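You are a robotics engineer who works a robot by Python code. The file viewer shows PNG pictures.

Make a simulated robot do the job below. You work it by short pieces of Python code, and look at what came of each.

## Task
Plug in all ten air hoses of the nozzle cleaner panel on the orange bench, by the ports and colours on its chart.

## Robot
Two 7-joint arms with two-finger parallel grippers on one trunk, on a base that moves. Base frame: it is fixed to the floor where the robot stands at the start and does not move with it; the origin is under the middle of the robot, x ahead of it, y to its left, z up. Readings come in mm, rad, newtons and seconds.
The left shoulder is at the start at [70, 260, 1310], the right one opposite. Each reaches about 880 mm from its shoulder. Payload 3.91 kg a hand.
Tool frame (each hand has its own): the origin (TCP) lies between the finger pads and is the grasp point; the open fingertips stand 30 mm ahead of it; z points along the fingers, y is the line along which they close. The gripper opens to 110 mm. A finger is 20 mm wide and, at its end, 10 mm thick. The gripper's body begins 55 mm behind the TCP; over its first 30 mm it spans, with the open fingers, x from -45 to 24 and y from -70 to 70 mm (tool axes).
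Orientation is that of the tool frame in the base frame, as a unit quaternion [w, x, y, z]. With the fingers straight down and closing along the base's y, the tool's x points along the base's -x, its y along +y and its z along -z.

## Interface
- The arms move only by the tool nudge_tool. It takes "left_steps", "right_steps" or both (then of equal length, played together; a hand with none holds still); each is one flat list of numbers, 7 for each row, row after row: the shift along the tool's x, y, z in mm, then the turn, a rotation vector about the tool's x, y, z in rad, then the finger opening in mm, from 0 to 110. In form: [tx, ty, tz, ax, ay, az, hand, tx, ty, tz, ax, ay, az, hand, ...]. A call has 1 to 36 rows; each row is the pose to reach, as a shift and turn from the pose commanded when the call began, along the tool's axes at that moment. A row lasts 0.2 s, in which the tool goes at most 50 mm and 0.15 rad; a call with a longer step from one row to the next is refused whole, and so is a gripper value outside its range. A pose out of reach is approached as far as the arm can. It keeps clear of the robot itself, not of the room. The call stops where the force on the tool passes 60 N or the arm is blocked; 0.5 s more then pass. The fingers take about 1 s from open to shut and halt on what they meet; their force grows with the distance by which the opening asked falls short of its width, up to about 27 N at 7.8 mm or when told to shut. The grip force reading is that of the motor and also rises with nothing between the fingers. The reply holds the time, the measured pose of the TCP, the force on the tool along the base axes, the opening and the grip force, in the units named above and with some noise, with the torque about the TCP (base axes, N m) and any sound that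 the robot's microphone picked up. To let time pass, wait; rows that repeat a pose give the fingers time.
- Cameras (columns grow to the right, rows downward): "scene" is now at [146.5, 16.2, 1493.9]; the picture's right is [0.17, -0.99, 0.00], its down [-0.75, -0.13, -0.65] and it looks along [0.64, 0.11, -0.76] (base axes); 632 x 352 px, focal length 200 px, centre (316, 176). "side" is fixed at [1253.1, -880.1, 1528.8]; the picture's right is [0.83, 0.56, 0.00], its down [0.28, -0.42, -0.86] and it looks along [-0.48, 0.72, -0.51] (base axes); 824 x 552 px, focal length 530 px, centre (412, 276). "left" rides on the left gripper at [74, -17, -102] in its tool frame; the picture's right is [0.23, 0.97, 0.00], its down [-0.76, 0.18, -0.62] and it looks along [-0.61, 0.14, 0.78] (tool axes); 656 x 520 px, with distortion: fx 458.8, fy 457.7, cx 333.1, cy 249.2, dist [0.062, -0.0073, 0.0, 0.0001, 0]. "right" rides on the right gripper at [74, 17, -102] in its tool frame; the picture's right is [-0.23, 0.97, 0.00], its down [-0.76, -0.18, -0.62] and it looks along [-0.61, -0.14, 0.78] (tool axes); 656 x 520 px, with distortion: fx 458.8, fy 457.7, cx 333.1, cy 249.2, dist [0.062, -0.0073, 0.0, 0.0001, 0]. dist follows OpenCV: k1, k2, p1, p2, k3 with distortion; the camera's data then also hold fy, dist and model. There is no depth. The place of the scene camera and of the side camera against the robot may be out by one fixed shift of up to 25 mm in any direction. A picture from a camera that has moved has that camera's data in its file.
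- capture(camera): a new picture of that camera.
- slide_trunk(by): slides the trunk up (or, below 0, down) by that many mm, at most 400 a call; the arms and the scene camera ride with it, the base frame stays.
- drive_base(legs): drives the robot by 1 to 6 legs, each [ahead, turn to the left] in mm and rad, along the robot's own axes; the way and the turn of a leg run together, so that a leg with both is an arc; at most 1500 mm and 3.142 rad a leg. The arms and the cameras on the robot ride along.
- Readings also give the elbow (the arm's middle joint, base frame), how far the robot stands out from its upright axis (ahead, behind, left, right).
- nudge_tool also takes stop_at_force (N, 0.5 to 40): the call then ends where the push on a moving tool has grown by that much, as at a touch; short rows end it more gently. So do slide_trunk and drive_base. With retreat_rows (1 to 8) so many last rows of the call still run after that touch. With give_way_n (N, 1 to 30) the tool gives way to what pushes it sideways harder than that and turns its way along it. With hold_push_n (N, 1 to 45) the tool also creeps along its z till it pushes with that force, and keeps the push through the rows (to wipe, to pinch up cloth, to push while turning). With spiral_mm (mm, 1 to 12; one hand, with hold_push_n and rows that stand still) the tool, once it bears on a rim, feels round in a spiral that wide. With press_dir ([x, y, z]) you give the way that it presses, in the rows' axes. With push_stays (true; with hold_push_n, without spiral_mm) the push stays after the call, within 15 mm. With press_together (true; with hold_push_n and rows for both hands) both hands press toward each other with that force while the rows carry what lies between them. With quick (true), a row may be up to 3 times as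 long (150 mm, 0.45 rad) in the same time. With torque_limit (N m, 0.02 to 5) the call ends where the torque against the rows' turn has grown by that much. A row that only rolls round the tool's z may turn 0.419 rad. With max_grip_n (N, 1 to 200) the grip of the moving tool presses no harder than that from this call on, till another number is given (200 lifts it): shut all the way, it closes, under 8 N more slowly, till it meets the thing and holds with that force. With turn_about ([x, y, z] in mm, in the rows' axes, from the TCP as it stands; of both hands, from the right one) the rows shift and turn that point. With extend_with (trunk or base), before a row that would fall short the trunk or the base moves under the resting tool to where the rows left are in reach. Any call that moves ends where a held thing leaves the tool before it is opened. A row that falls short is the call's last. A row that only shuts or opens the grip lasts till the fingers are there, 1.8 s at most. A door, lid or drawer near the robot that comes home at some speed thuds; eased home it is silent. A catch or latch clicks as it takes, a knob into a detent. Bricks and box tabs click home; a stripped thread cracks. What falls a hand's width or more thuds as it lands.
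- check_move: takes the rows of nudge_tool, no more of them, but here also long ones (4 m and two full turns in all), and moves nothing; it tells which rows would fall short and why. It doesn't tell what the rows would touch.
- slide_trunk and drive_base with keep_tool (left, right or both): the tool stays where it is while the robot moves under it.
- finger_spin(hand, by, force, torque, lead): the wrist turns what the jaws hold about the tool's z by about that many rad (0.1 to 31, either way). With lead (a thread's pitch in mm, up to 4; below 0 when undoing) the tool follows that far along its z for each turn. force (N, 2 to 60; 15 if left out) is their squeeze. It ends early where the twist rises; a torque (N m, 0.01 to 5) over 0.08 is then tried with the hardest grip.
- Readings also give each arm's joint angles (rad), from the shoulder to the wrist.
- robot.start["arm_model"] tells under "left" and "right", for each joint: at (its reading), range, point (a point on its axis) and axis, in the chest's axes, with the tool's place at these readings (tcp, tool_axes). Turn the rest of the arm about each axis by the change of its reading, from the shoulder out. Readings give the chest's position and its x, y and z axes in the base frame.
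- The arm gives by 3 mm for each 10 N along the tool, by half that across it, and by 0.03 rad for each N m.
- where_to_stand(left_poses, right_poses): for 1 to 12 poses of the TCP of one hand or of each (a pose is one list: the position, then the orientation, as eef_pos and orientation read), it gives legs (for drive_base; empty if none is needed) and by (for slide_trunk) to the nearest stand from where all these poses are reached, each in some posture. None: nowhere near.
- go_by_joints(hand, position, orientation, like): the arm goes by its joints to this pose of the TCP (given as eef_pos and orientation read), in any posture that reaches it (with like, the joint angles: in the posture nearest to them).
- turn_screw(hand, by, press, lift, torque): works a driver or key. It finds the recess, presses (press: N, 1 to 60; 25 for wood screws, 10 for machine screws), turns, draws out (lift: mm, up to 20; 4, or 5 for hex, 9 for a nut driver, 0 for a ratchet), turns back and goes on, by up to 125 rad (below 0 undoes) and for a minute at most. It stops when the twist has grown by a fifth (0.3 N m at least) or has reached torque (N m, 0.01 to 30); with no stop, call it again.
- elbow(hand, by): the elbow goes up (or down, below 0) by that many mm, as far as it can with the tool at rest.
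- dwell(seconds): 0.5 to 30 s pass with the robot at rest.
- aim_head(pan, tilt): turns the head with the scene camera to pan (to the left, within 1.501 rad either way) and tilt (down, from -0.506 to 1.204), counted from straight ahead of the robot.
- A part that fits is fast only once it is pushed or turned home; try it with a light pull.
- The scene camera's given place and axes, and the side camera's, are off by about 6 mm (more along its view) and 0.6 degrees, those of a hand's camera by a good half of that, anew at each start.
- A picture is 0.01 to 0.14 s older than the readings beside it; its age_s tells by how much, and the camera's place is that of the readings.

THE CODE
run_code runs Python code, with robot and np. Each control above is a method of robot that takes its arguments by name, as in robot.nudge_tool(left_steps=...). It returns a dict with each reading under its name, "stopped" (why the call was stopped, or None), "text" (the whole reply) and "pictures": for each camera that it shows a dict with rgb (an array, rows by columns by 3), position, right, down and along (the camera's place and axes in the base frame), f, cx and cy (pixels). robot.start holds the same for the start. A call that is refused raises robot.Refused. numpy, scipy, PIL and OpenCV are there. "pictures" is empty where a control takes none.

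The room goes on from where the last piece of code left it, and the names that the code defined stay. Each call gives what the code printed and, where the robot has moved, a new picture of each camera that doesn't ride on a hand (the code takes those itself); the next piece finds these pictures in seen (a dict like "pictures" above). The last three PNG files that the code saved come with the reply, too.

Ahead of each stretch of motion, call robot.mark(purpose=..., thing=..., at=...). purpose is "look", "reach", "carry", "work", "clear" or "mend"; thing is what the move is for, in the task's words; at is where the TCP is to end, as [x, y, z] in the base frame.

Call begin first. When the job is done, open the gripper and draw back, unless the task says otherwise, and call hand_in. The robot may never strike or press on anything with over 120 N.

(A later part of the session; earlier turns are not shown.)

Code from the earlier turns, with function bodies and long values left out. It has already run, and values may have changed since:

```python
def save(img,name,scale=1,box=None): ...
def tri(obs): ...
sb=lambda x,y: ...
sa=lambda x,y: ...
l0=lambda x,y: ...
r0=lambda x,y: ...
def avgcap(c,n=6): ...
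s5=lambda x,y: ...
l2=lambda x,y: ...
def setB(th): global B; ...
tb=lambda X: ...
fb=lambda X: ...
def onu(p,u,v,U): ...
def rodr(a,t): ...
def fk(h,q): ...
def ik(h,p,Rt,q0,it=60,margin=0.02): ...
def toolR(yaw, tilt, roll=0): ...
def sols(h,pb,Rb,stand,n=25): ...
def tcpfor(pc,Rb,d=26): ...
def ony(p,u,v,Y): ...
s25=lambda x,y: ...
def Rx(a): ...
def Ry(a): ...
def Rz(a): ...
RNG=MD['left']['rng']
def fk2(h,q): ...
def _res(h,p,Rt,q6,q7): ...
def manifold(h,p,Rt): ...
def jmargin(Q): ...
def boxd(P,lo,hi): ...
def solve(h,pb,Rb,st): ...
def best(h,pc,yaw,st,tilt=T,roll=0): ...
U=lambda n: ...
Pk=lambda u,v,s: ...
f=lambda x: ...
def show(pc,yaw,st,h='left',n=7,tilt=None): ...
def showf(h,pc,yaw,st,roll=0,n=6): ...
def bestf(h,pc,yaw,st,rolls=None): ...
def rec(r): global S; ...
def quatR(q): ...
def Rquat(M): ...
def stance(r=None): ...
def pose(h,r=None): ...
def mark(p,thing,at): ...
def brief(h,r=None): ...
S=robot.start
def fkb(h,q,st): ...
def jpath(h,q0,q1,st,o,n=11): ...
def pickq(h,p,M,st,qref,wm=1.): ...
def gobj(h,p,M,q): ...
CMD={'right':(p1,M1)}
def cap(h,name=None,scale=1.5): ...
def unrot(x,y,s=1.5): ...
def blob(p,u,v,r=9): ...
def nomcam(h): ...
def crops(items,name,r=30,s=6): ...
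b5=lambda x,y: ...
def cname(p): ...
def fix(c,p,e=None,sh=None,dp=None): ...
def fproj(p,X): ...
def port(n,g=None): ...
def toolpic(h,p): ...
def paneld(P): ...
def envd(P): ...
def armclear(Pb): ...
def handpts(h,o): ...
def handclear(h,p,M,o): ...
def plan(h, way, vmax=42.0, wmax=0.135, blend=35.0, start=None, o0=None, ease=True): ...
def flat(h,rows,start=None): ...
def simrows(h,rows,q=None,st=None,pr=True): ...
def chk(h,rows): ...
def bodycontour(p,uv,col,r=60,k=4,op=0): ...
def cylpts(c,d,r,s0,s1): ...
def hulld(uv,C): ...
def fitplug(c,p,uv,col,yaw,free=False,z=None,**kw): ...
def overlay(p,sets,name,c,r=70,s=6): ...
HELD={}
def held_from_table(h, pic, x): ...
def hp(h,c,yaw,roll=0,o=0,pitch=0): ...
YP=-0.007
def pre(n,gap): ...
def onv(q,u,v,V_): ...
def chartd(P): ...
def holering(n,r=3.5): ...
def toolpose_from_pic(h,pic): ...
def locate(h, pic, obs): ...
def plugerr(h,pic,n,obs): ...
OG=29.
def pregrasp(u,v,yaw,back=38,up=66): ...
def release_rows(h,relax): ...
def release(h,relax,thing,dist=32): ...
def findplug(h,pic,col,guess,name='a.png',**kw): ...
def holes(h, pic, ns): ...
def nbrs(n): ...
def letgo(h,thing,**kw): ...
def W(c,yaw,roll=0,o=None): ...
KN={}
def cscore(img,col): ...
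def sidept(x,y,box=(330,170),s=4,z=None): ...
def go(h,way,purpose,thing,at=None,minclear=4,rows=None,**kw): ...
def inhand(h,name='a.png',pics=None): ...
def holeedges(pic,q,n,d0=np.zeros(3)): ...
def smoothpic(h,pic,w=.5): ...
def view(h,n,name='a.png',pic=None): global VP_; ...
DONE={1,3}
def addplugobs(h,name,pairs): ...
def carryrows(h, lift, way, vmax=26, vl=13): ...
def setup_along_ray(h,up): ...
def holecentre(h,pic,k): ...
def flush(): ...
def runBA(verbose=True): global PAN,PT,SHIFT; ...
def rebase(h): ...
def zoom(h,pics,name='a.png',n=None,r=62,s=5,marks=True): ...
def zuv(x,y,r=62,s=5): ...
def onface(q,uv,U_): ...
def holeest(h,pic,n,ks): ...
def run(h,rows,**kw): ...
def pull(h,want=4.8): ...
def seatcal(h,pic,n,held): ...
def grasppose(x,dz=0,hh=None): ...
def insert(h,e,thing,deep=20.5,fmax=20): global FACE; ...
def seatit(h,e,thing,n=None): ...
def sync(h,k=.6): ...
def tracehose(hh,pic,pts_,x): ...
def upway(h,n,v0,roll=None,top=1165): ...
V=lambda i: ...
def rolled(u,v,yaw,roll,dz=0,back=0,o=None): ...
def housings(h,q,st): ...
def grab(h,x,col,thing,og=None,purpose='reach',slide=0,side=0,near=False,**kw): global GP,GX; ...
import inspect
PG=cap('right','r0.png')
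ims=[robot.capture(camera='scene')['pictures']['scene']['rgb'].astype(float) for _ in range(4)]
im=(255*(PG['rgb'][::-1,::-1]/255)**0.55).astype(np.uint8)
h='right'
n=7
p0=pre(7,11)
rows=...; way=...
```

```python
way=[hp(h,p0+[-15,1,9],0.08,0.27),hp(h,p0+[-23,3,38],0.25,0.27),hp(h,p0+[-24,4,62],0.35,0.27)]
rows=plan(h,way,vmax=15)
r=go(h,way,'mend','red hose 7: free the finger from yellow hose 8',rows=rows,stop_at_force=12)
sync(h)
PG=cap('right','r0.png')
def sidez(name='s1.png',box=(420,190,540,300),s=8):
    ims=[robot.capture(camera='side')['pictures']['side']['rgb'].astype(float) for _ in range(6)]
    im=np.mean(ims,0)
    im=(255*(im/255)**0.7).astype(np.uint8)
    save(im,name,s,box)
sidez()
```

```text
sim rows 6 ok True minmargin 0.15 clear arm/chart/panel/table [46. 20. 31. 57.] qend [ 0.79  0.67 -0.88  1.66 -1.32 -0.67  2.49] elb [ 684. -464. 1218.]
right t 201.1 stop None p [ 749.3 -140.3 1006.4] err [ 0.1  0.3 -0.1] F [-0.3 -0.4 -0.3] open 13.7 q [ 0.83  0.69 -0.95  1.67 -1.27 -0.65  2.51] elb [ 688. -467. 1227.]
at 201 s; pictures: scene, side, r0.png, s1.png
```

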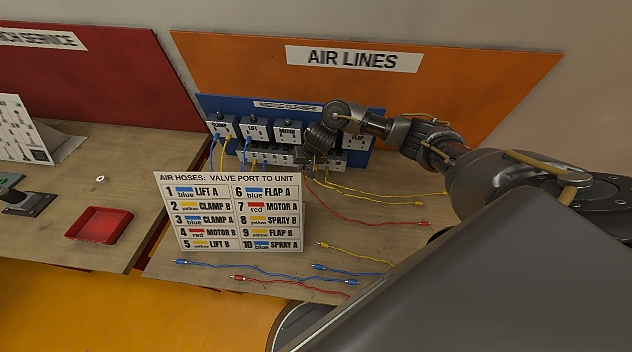

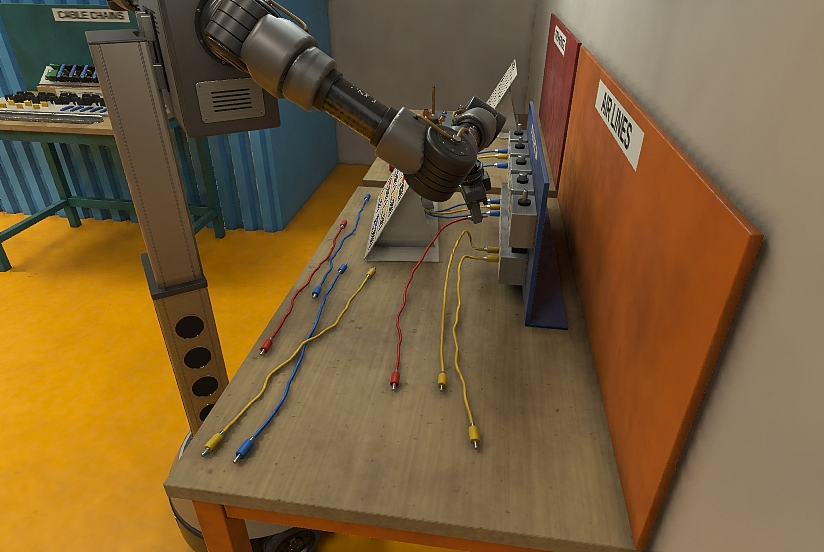

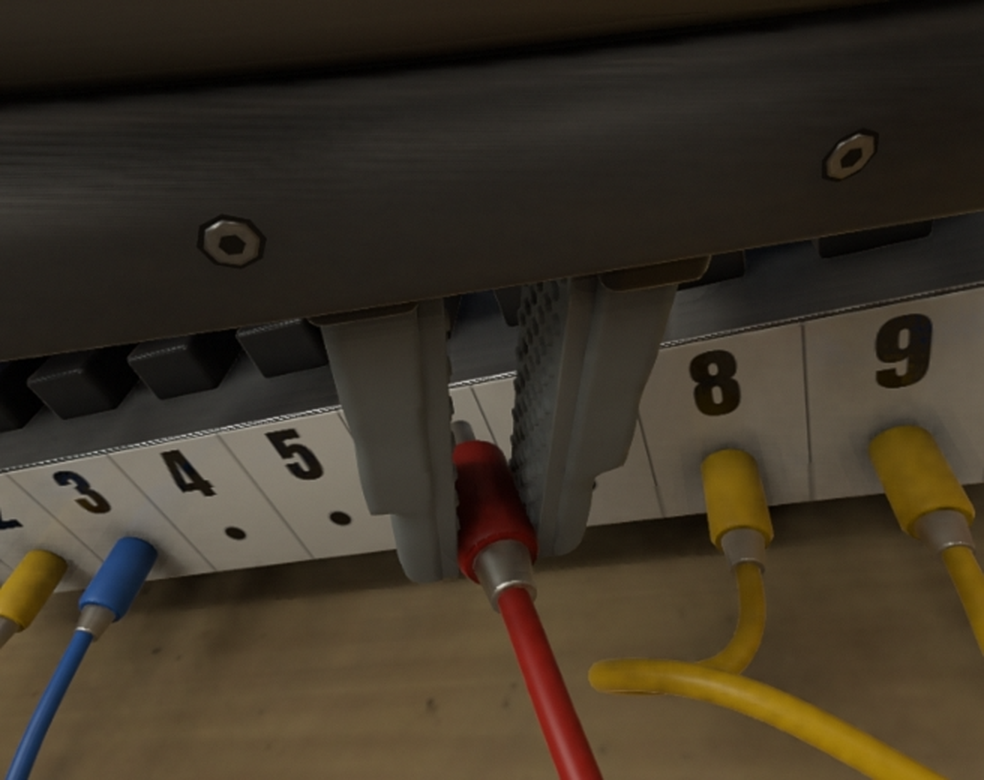

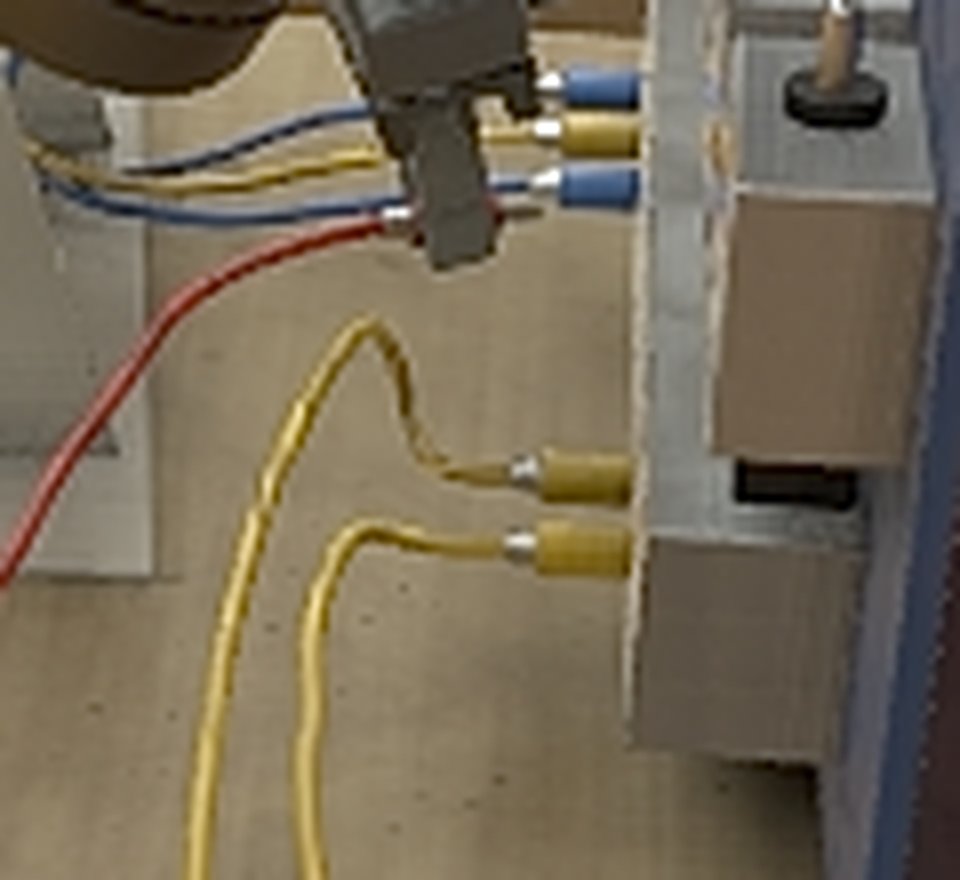

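```python
PS=cap('side')
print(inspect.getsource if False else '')
def px_h(x,y,s=1.5): return (655-x/s,519-y/s)
try:
    X=tri([(fix(PG,'right') if False else PG,*px_h(597,677)),(PS,466.25,230.5)])
    print(X, tb(X[0]) if isinstance(X,tuple) else tb(X))
except Exception as ex: print(ex)
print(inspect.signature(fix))
print(PG.keys())
print(inhand(h))
```

```text
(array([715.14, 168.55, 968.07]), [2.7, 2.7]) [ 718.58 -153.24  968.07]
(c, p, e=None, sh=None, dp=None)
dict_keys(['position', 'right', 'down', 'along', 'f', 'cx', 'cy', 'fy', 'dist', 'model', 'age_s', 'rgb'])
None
at 201 s; pictures: a.png
```

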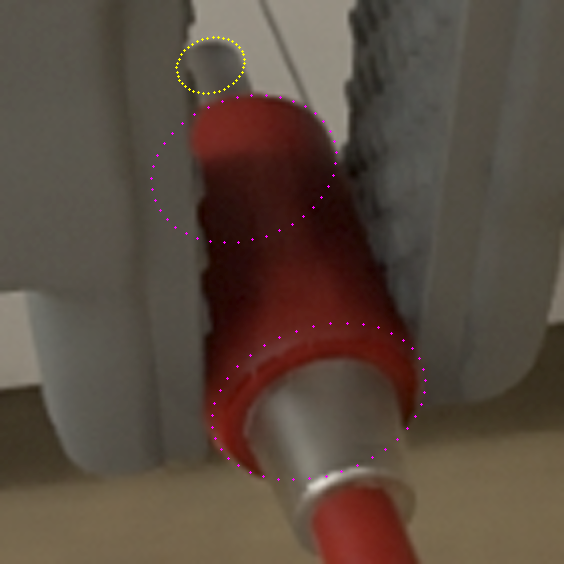

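```python
way=[hp(h,p0+[-7,6,44],0.2,0.27),hp(h,p0+[-1,4,18],0.04,0.27),hp(h,p0+[0,1.5,0],YP,0.27)]
rows=plan(h,way,vmax=18)
r=go(h,way,'carry','red hose 7 to valve port 7',rows=rows,stop_at_force=12)
sync(h)
e=view(h,n);print(e)
PG=cap('right','r0.png')
```

```text
sim rows 5 ok True minmargin 0.21 clear arm/chart/panel/table [42. 21. 25. 51.] qend [ 0.74  0.62 -0.96  1.5  -1.09 -0.81  2.62] elb [ 670. -453. 1197.]
right t 202.8 stop None p [ 770.2 -141.3  943.7] err [-0.4 -0.5 -0.8] F [ 0.7 -0.4 -0.1] open 13.7 q [ 0.74  0.62 -0.95  1.49 -1.09 -0.81  2.61] elb [ 671. -454. 1194.]
reading-cmd [1.91 0.32 0.49]
edges {5: 40, 6: 40, 7: 26}
shift [ 0.15 -1.21  0.4   0.13] tip->hole [10.58 -2.62  0.79] axis [1.0, -0.004, -0.001]
[10.58 -2.62  0.79]
at 203 s; pictures: scene, side, a.png, r0.png
```

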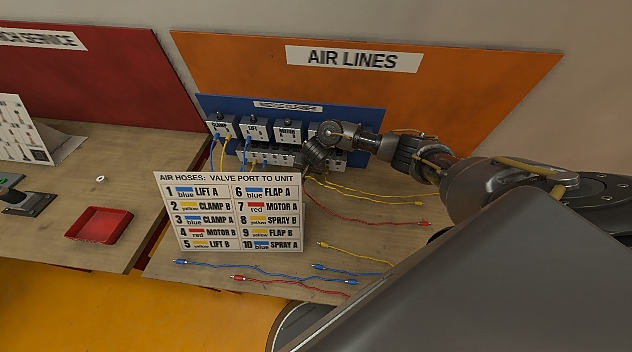

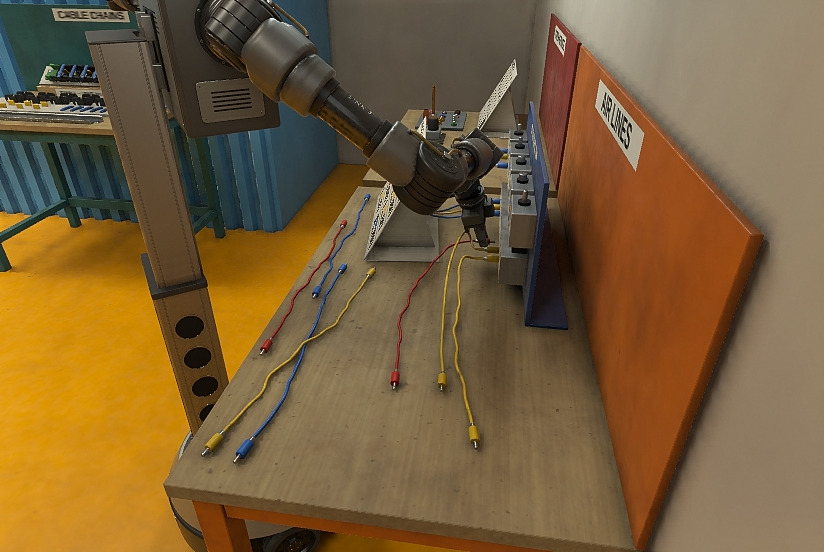

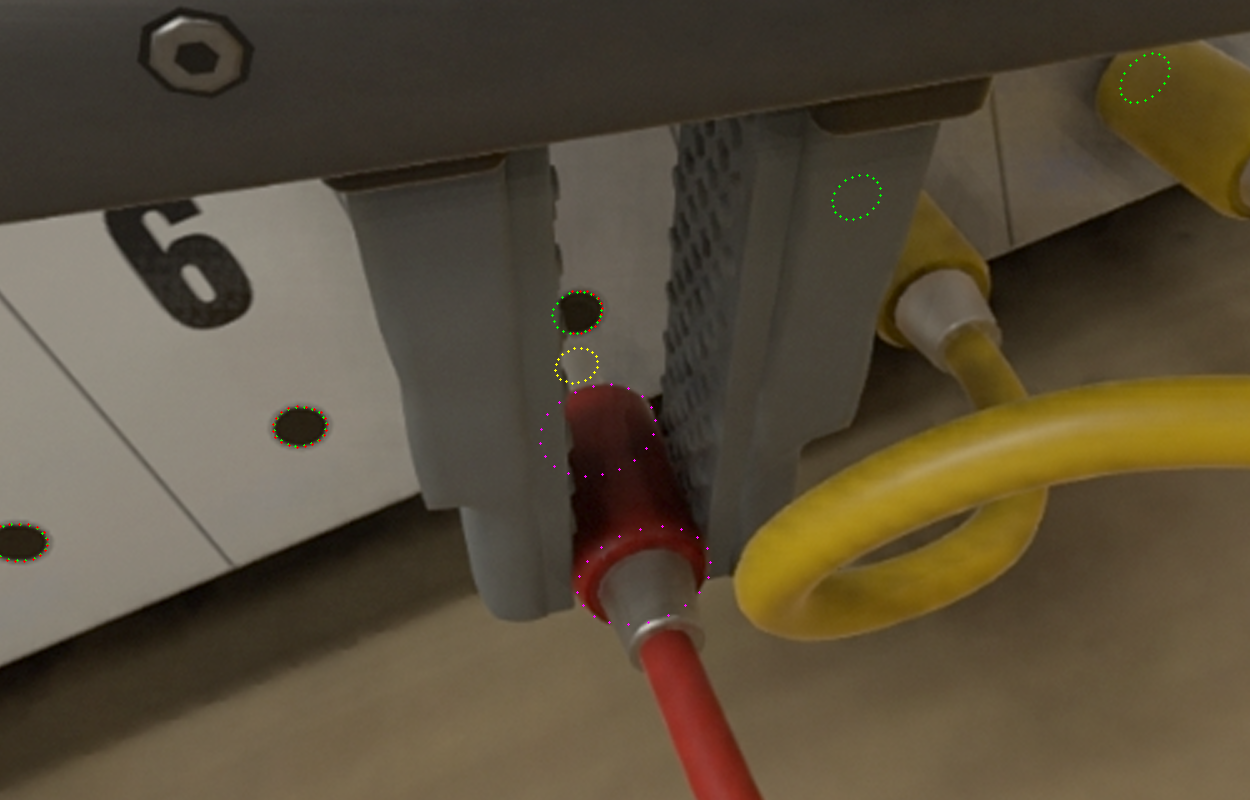

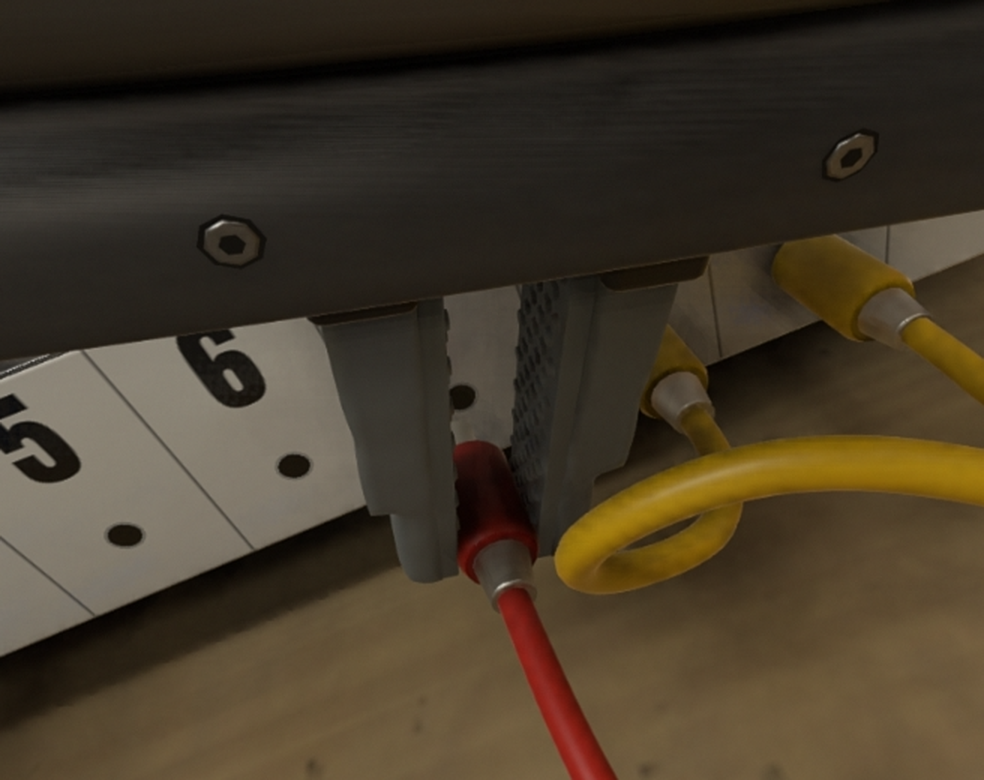

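```python
ok=seatit(h,e+[0,0,.3],'red hose 7 at valve port 7',7);print(ok,DONE)
PG=cap('right','r0.png')
PS=cap('side')
sidez('s1.png',(180,180,520,480),3.5)
```

```text
right t 204.8 stop None p [ 787.1 -144.   944. ] err [-0.8 -0.1 -1. ] F [-3.9 -0.9 -0.7] open 13.7 q [ 0.75  0.62 -0.94  1.44 -1.08 -0.77  2.56] elb [ 674. -453. 1200.]
depth [ 6.19 -0.17 -0.97]
right t 206.3 stop None p [ 793.8 -143.8  946.5] err [-7.6  0.1  1.5] F [-15.7  -3.5   0.1] open 13.7 q [ 0.77  0.62 -0.94  1.4  -1.07 -0.74  2.53] elb [ 676. -448. 1204.]
{'heard': 'snap'}
depth [12.89 -0.02  1.53] heard snap
right t 207.1 stop None p [ 794.7 -143.5  944.4] err [ 5.4  0.4 -0.6] F [ 6.4 -0.7 -0.2] open 13.7 q [ 0.75  0.62 -0.94  1.43 -1.06 -0.78  2.55] elb [ 674. -451. 1200.]
pull 6.4 N, moved 0.9 mm
HOLDS
7 [5, 6] shift [ 1.01 -0.55 -1.02] hole-held: s 14.30 up -0.54 y -0.04
7 [5, 6] shift [ 0. -0. -0.] hole-held: s 13.29 up 0.31 y 0.75
True {1, 2, 3, 'CLAMP B', 7, 8, 9, 'LIFT A', 'CLAMP A'}
at 207 s; pictures: scene, side, r0.png, s1.png
```

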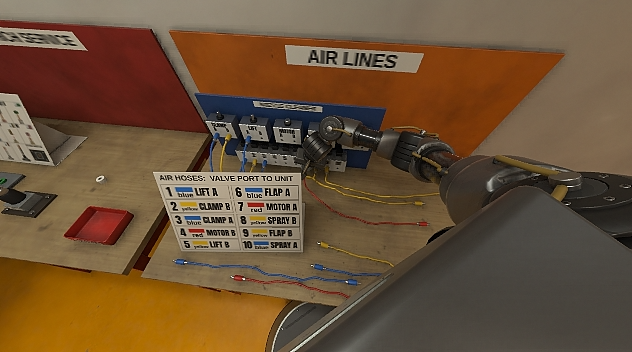

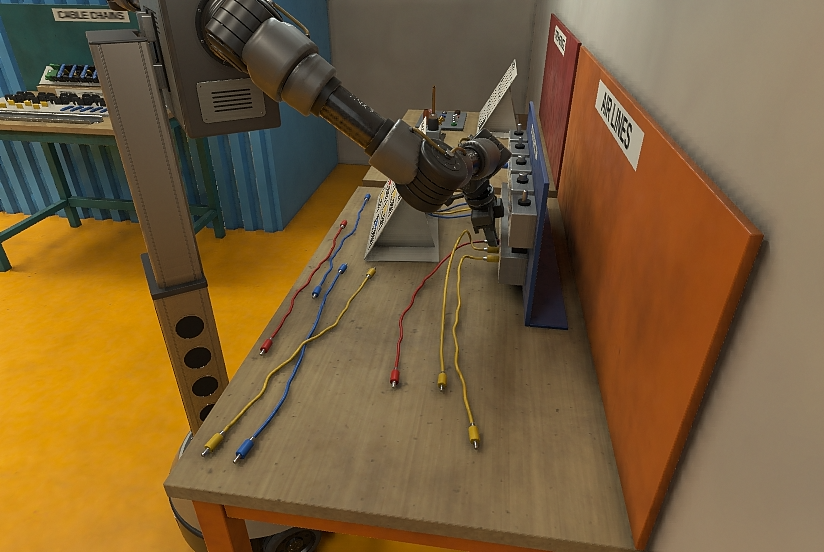

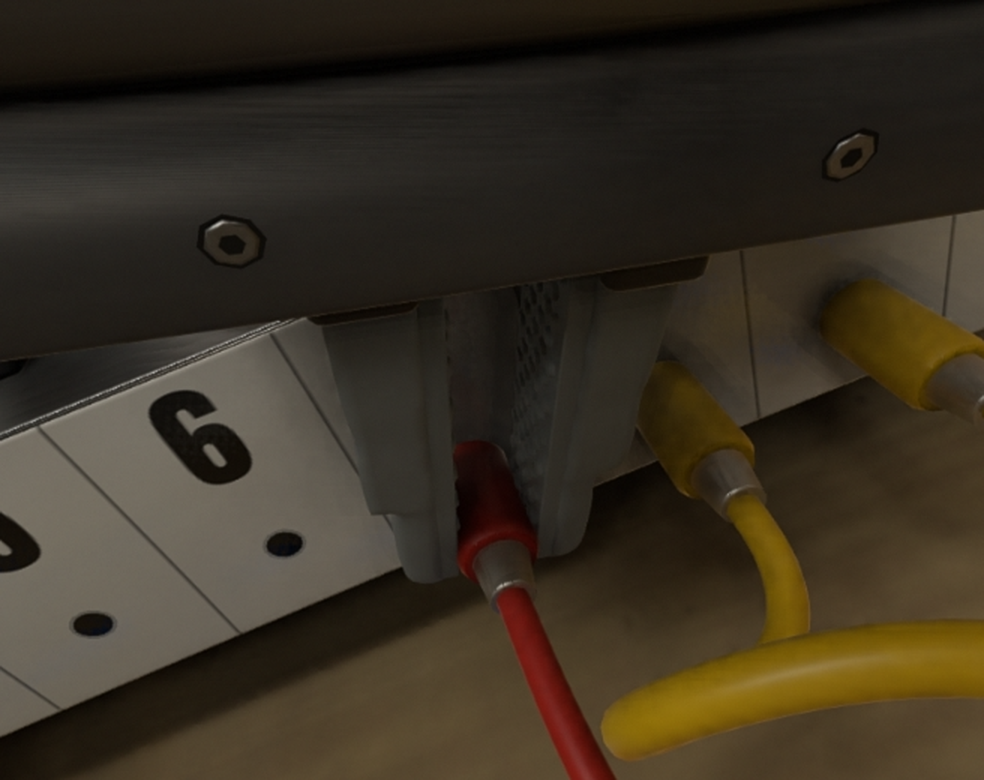

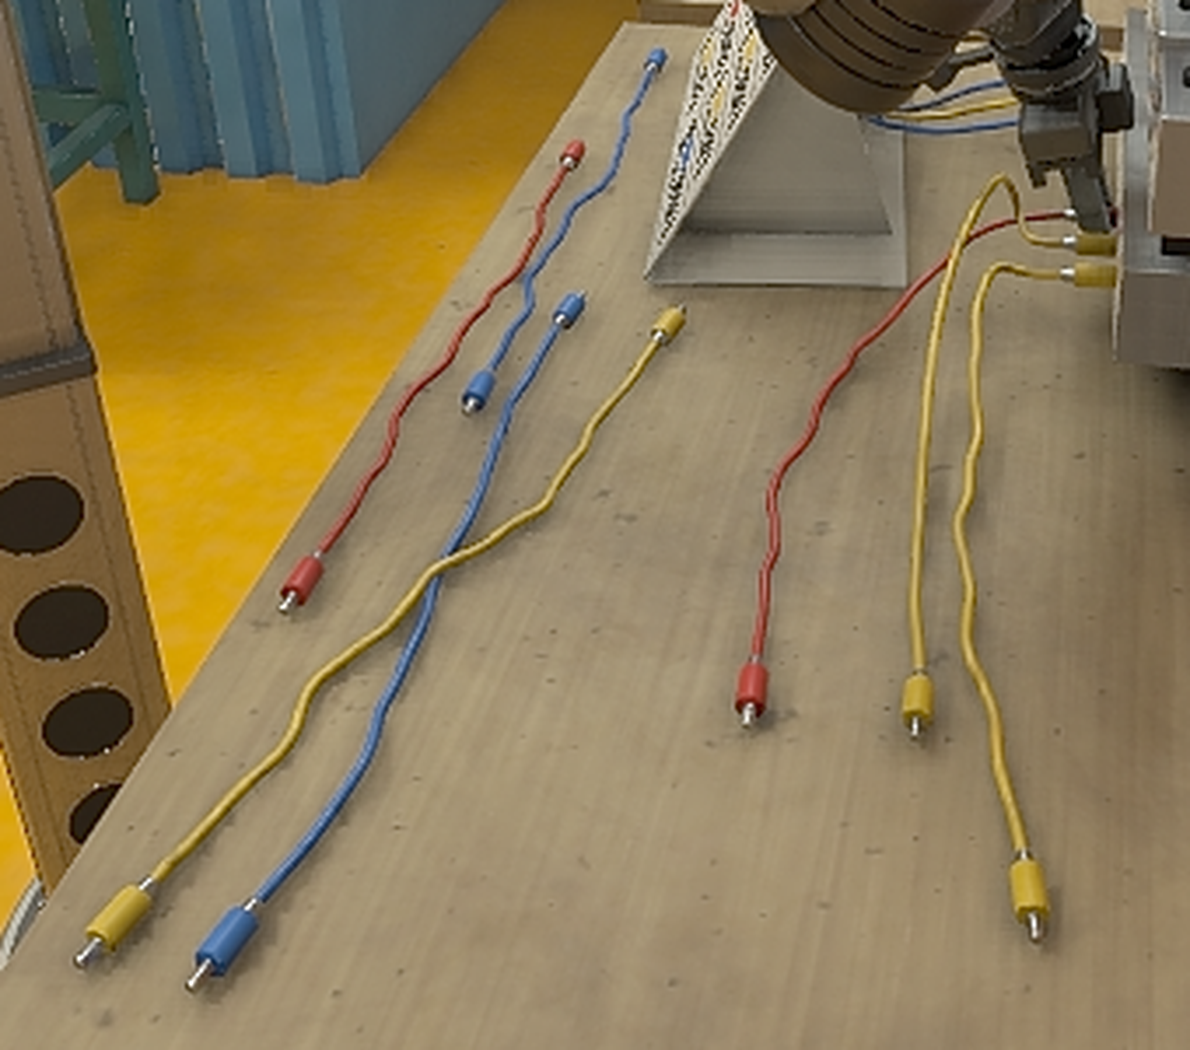

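```python
print(W((750,-150,1000),0.3,0.27)); print(pregrasp(511.9,-244.9,1.42)); print(KN)
letgo(h,'red hose 7 at valve port 7'); sync(h)
print(pose(h)[0])
```

```text
(array([ 745.12, -158.49, 1024.09]), array([[-0.94, -0.28,  0.19],
       [-0.21,  0.92,  0.33],
       [-0.27,  0.27, -0.93]]), 29.0)
(array([ 504.86, -291.25,  956.9 ]), array([[-0.14, -0.99,  0.04],
       [-0.95,  0.15,  0.27],
       [-0.28,  0.  , -0.96]]), 29.0)
{'yel1 L': array([ 511.85, -244.85,    1.42]), 'blue3 R': array([ 695.98, -361.82,   -1.51]), 'blue4 R': array([ 756.56, -447.76,   -1.46]), 'yel3 L': array([ 707.13, -254.86,    1.73]), 'red2 L': array([ 671.32, -226.29,    1.52])}
right t 209.0 stop None p [ 785.6 -150.9  974.2] err [ 1.5  1.1 -0.4] F [-0.1 -0.5 -0.2] open 26.5 q [ 0.78  0.66 -0.93  1.54 -1.2  -0.78  2.68] elb [ 682. -460. 1215.]
[ 785.57 -150.89  974.2 ]
at 209 s; pictures: scene, side
```

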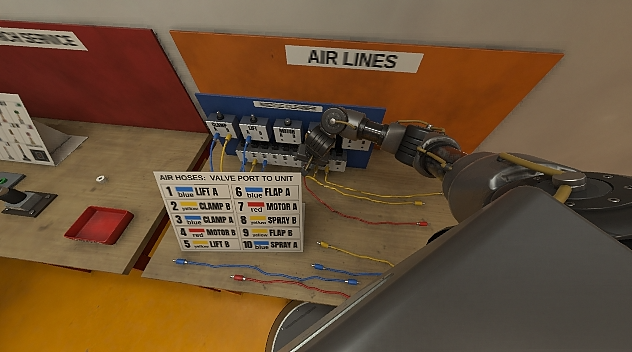

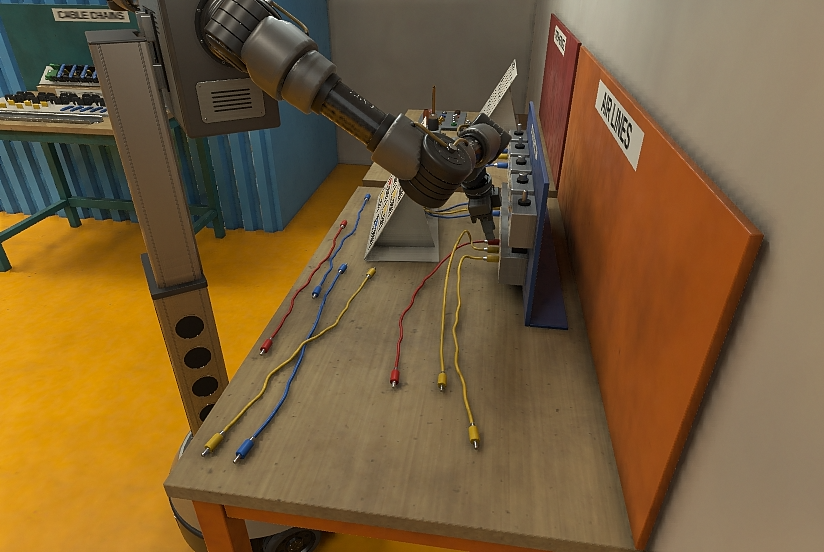

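```python
x0=KN['yel1 L']
way=[W((775,-160,995),0.25,0.22),W((720,-235,1005),0.8,0.1),W((610,-280,975),1.25,0),pregrasp(*x0)]
rows=plan(h,way)
simrows(h,rows)
r=go(h,way,'reach','yellow hose 5',rows=rows)
sync(h)
PG=cap(h,'r0.png')
x=findplug(h,PG,'yellow',x0);print(x)
```

```text
sim rows 14 ok True minmargin 0.05 clear arm/chart/panel/table [58. 34. 13. 65.] qend [ 0.46  0.83 -1.15  2.38 -1.4  -0.96  1.99] elb [ 630. -561. 1180.]
sim rows 14 ok True minmargin 0.05 clear arm/chart/panel/table [58. 34. 13. 65.] qend [ 0.46  0.83 -1.15  2.38 -1.4  -0.96  1.99] elb [ 630. -561. 1180.]
right t 212.5 stop None p [ 503.8 -291.6  959.6] err [-0.9 -0.4  2.7] F [-0.3  0.6 -0.7] open 28.8 q [ 0.64  0.87 -1.43  2.38 -1.21 -0.98  1.99] elb [ 659. -549. 1210.]
plug [ 512.01 -245.7     1.4 ] rms 0.37
[ 512.01 -245.7     1.4 ]
at 213 s; pictures: scene, side, r0.png, a.png
```

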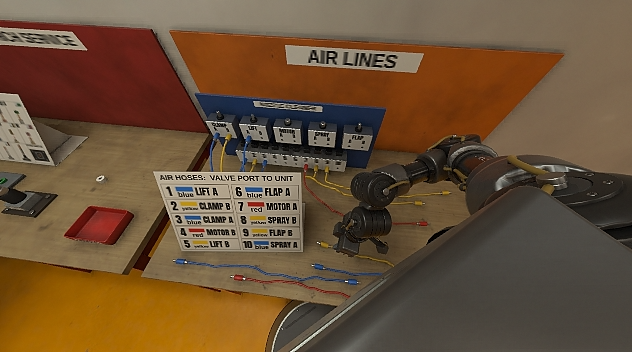

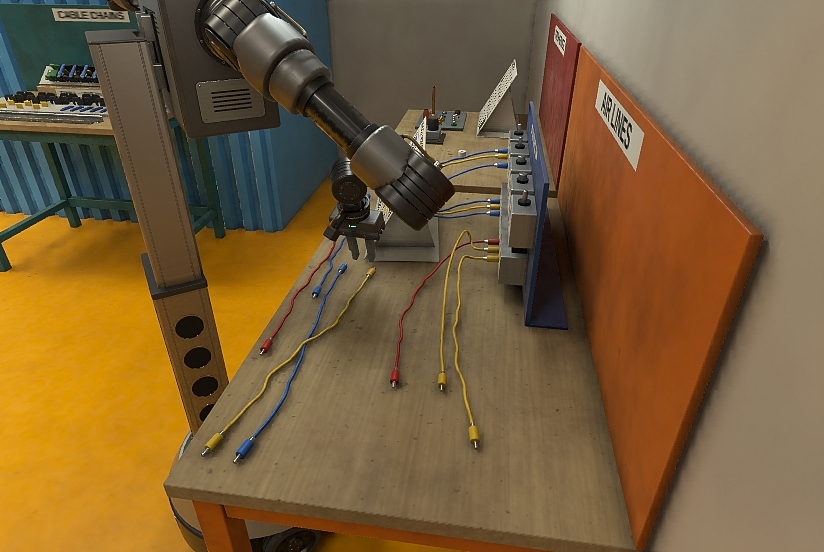

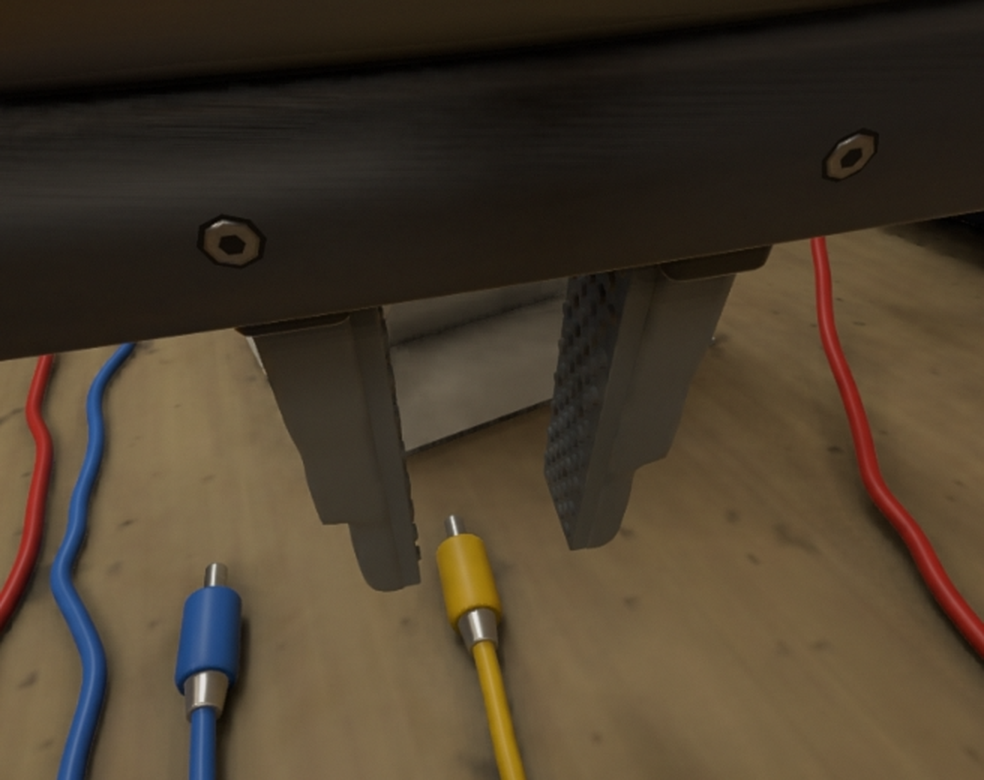

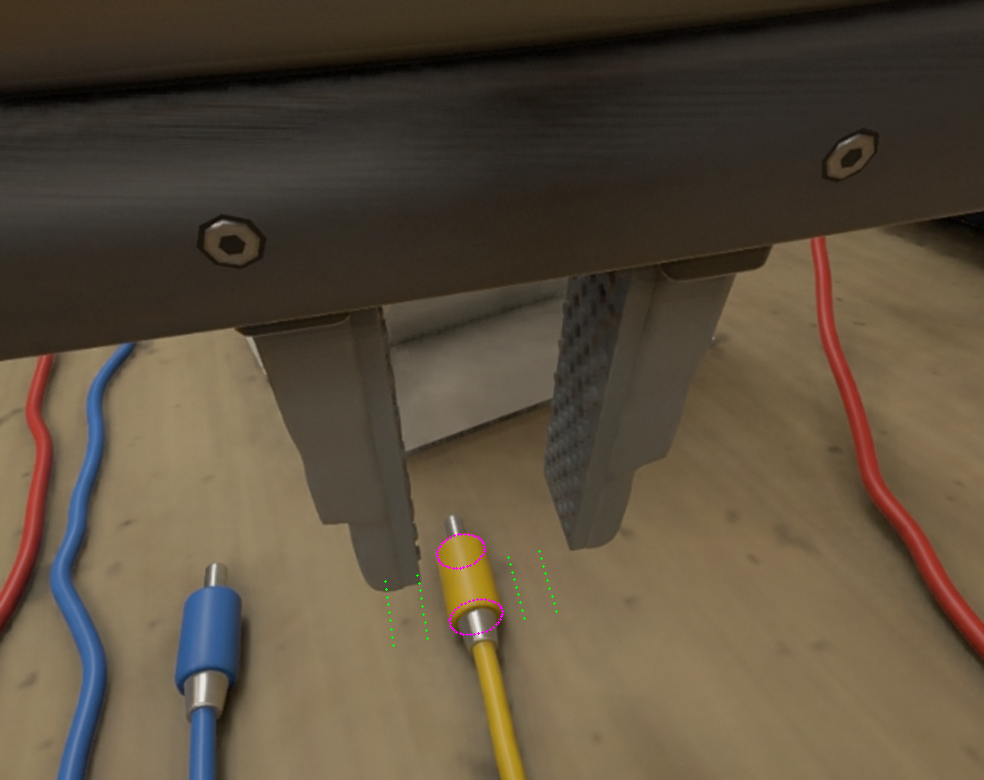

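```python
xb=findplug(h,PG,'blue',(436,-233,1.55),name='b.png');KN['blue2 L']=xb
r=grab(h,x,'yellow','yellow hose 5')
print(r if not isinstance(r,dict) else '', HELD)
```

```text
plug [ 438.43 -233.78    1.46] rms 0.35
sim rows 5 ok True minmargin 0.20 clear arm/chart/panel/table [123.  62. 251.  -1.] qend [ 0.48  0.8  -1.35  2.1  -0.88 -0.97  1.56] elb [ 627. -548. 1171.]
right t 213.9 stop None p [ 510.3 -253.1  891. ] err [-0.2  1.4  0.1] F [ 0.2 -0.8  7.6] open 28.8 q [ 0.48  0.79 -1.35  2.1  -0.88 -0.97  1.56] elb [ 628. -547. 1171.]
right t 215.1 stop None p [ 511.2 -254.2  891.2] err [0.7 0.2 0.3] F [ 2.7 -2.3  7.1] open 13.8 q [ 0.48  0.79 -1.35  2.1  -0.88 -0.97  1.56] elb [ 628. -547. 1171.]
Fz 7.6 z 891.0 891.2 plug [ 511.34 -246.03    1.39] rms 0.57 in tool [-0.74  1.23 25.44] s 7.72 up -24.25
 {'right': array([-0.74, -0.4 , 25.44]), 'left': array([-1.62,  0.  , 26.99])}
at 215 s; pictures: scene, side, b.png
```

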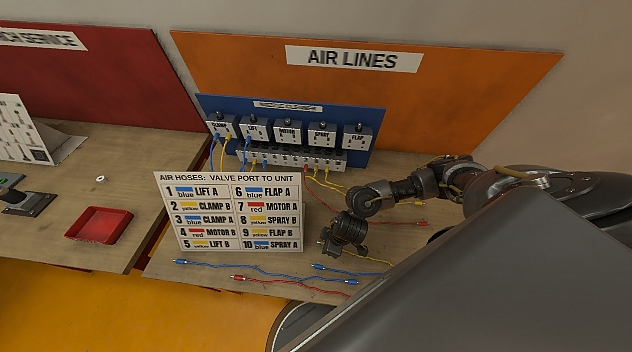

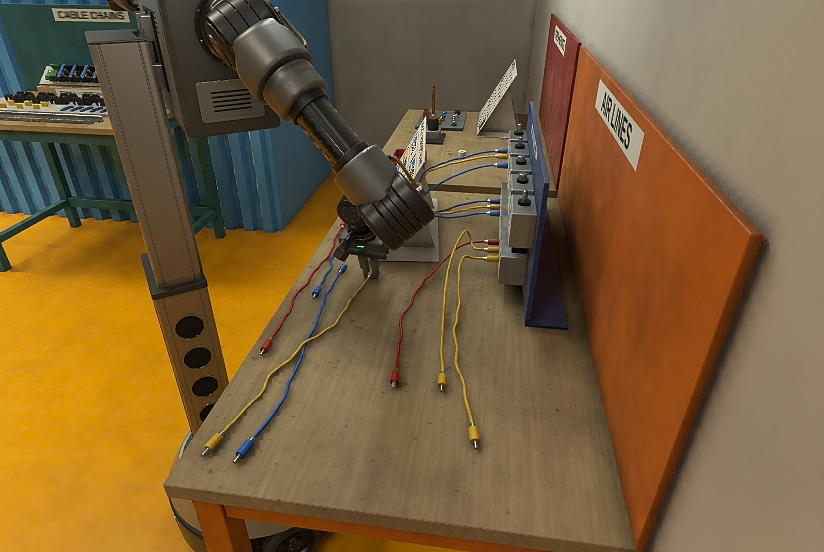

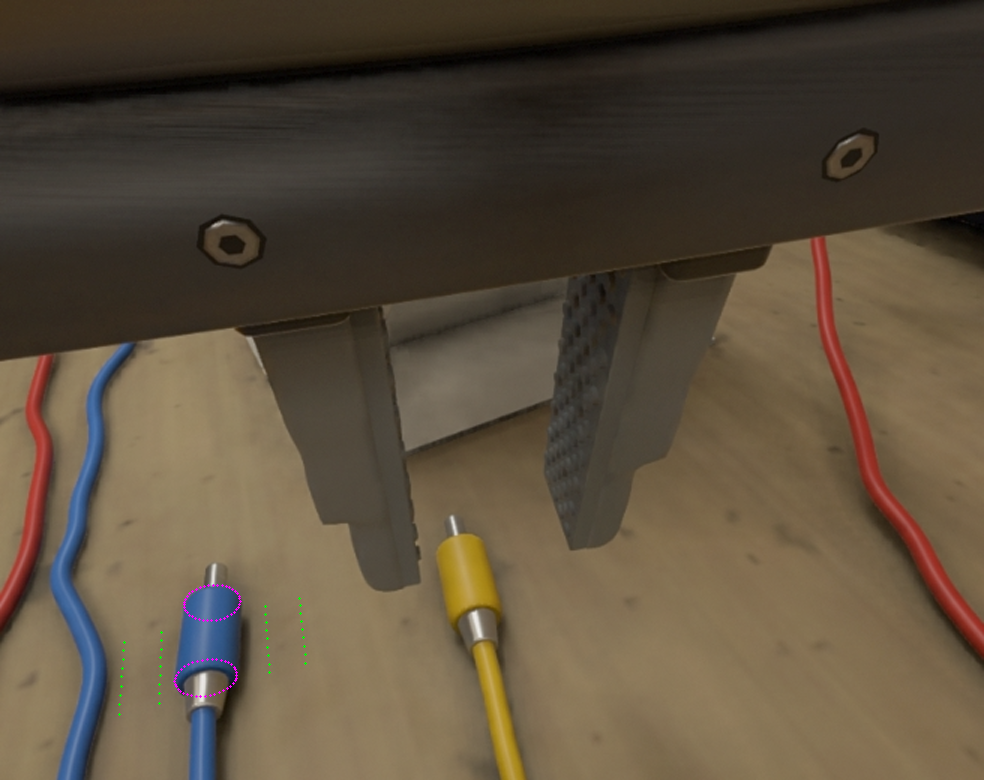

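```python
n=5;p0=pre(n,11);print(p0)
lift=hp(h,(518,-248,900),1.39)
way=[hp(h,(610,-265,965),1.25,0.05),hp(h,(715,-235,1005),1.05,0.15),hp(h,(752,-150,1010),0.9,0.25),hp(h,(757,p0[1]-20,990),0.72,0.27),hp(h,(768,p0[1]+3,948),0.25,0.27),hp(h,p0+[0,1,0],YP,0.27)]
rows=carryrows(h,lift,way,vmax=26)
o=simrows(h,rows)
for i,oo in enumerate(o): print(i,np.round(oo[0],2) if i%4==0 else '',oo[1:])
```

```text
[778.65 -48.61 920.93]
sim rows 26 ok True minmargin 0.23 clear arm/chart/panel/table [46. 31. 19.  9.] qend [ 0.91  0.43 -1.12  1.24 -1.02 -0.76  2.63] elb [ 674. -365. 1213.]
0 [ 0.51  0.8  -1.35  2.13 -0.95 -0.97  1.63] (True, np.float64(125.4688439755551), np.float64(64.82151958765265), np.float64(249.11836615450807), np.float64(9.029130352528682))
1  (True, np.float64(124.50847743057858), np.float64(66.06137179663018), np.float64(246.34488906202148), np.float64(18.586318918341362))
2  (True, np.float64(123.32202661759689), np.float64(68.28519220840315), np.float64(240.45354061214445), np.float64(31.01493621285306))
3  (True, np.float64(123.72498808438777), np.float64(69.60007007402439), np.float64(233.25273622609043), np.float64(40.00427308462383))
4 [ 0.63  0.85 -1.33  2.22 -1.14 -0.88  1.88] (True, np.float64(126.33415698485291), np.float64(70.04860306889562), np.float64(222.02475623492626), np.float64(49.9997754242072))
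5  (True, np.float64(130.79180337550187), np.float64(71.65581377090074), np.float64(206.4269204710813), np.float64(62.558352757021794))
6  (True, np.float64(131.58605047923982), np.float64(75.61366218025994), np.float64(189.3951983845031), np.float64(77.20771482153475))
7  (True, np.float64(132.19743958873187), np.float64(80.50756834770135), np.float64(168.69136099088973), np.float64(91.30474785266676))
8 [ 0.78  0.99 -1.23  2.19 -1.2  -0.6   1.96] (True, np.float64(130.95565092014678), np.float64(82.64186947722544), np.float64(145.2505735975417), np.float64(102.71872585590347))
9  (True, np.float64(129.84266862287333), np.float64(81.04048544450933), np.float64(121.35375535669982), np.float64(111.766059974482))
10  (True, np.float64(131.835447616408), np.float64(77.98137426316868), np.float64(97.59198902268906), np.float64(120.46533020931224))
11  (True, np.float64(114.47802807561663), np.float64(78.71471944607491), np.float64(74.1389916563362), np.float64(129.00877162791767))
12 [ 0.92  0.98 -1.14  1.92 -1.23 -0.35  1.96] (True, np.float64(97.64050044235412), np.float64(78.26333734881803), np.float64(53.640235166291404), np.float64(135.49582180291293))
13  (True, np.float64(86.0672810236166), np.float64(76.4030492312582), np.float64(40.741337323930225), np.float64(137.79539692302194))
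14  (True, np.float64(76.35526477853135), np.float64(73.43918615838679), np.float64(30.15508112184003), np.float64(138.96074647294347))
15  (True, np.float64(68.10065204881795), np.float64(67.12259219975427), np.float64(21.47237722447619), np.float64(138.90972623570906))
16 [ 1.    0.75 -1.13  1.61 -1.22 -0.32  2.05] (True, np.float64(63.21908032264528), np.float64(65.43817591734751), np.float64(18.77396873129976), np.float64(135.09362269578776))
17  (True, np.float64(60.64222803882241), np.float64(44.17471491257757), np.float64(19.341580241332622), np.float64(129.06098074840645))
18  (True, np.float64(58.848694372080146), np.float64(30.668455788887762), np.float64(20.86645944867064), np.float64(121.63634961334094))
19  (True, np.float64(59.22111743758599), np.float64(30.68550709133929), np.float64(24.718317339636883), np.float64(110.24773837864711))
20 [ 0.98  0.55 -1.14  1.4  -1.13 -0.53  2.31] (True, np.float64(60.77183948707079), np.float64(33.26481859505867), np.float64(24.77948289553592), np.float64(99.07692769027108))
21  (True, np.float64(59.86922687712102), np.float64(37.13980564798244), np.float64(25.311849724540934), np.float64(87.87930877689826))
22  (True, np.float64(54.144066027285774), np.float64(43.07745313527765), np.float64(25.738876000337314), np.float64(76.12497575160694))
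23  (True, np.float64(49.46787006779796), np.float64(51.65410701502128), np.float64(27.411754873979206), np.float64(63.380655176001824))
24 [ 0.92  0.44 -1.13  1.26 -1.03 -0.74  2.61] (True, np.float64(46.70152574328948), np.float64(52.06666831038133), np.float64(26.474428301780563), np.float64(55.32636186507784))
25  (True, np.float64(45.531563833616744), np.float64(51.70379040687763), np.float64(25.112991227998805), np.float64(51.28766138305548))
at 215 s; pictures: none, as the robot has not moved
```

```python
r=go(h,way,'carry','yellow hose 5 to valve port 5',rows=rows)
sync(h)
e=view(h,n);print(e)
sidez('s1.png',(180,130,540,480),3.2)
```

```text
sim rows 26 ok True minmargin 0.23 clear arm/chart/panel/table [46. 31. 19.  9.] qend [ 0.91  0.43 -1.12  1.24 -1.02 -0.76  2.63] elb [ 674. -365. 1213.]
right t 220.8 stop None p [772.6 -53.4 941.9] err [ 1.7  0.2 -2.5] F [ 0.4 -0.4 -0.3] open 13.8 q [ 0.9   0.43 -1.12  1.23 -1.02 -0.77  2.62] elb [ 672. -363. 1212.]
reading-cmd [ 1.05 -0.38 -0.13]
edges {4: 40, 5: 22}
shift [ 0.48 -0.81  0.24  0.09] tip->hole [ 9.63 -1.66  2.19] axis [1.0, -0.009, 0.0]
[ 9.63 -1.66  2.19]
at 221 s; pictures: scene, side, a.png, s1.png
```

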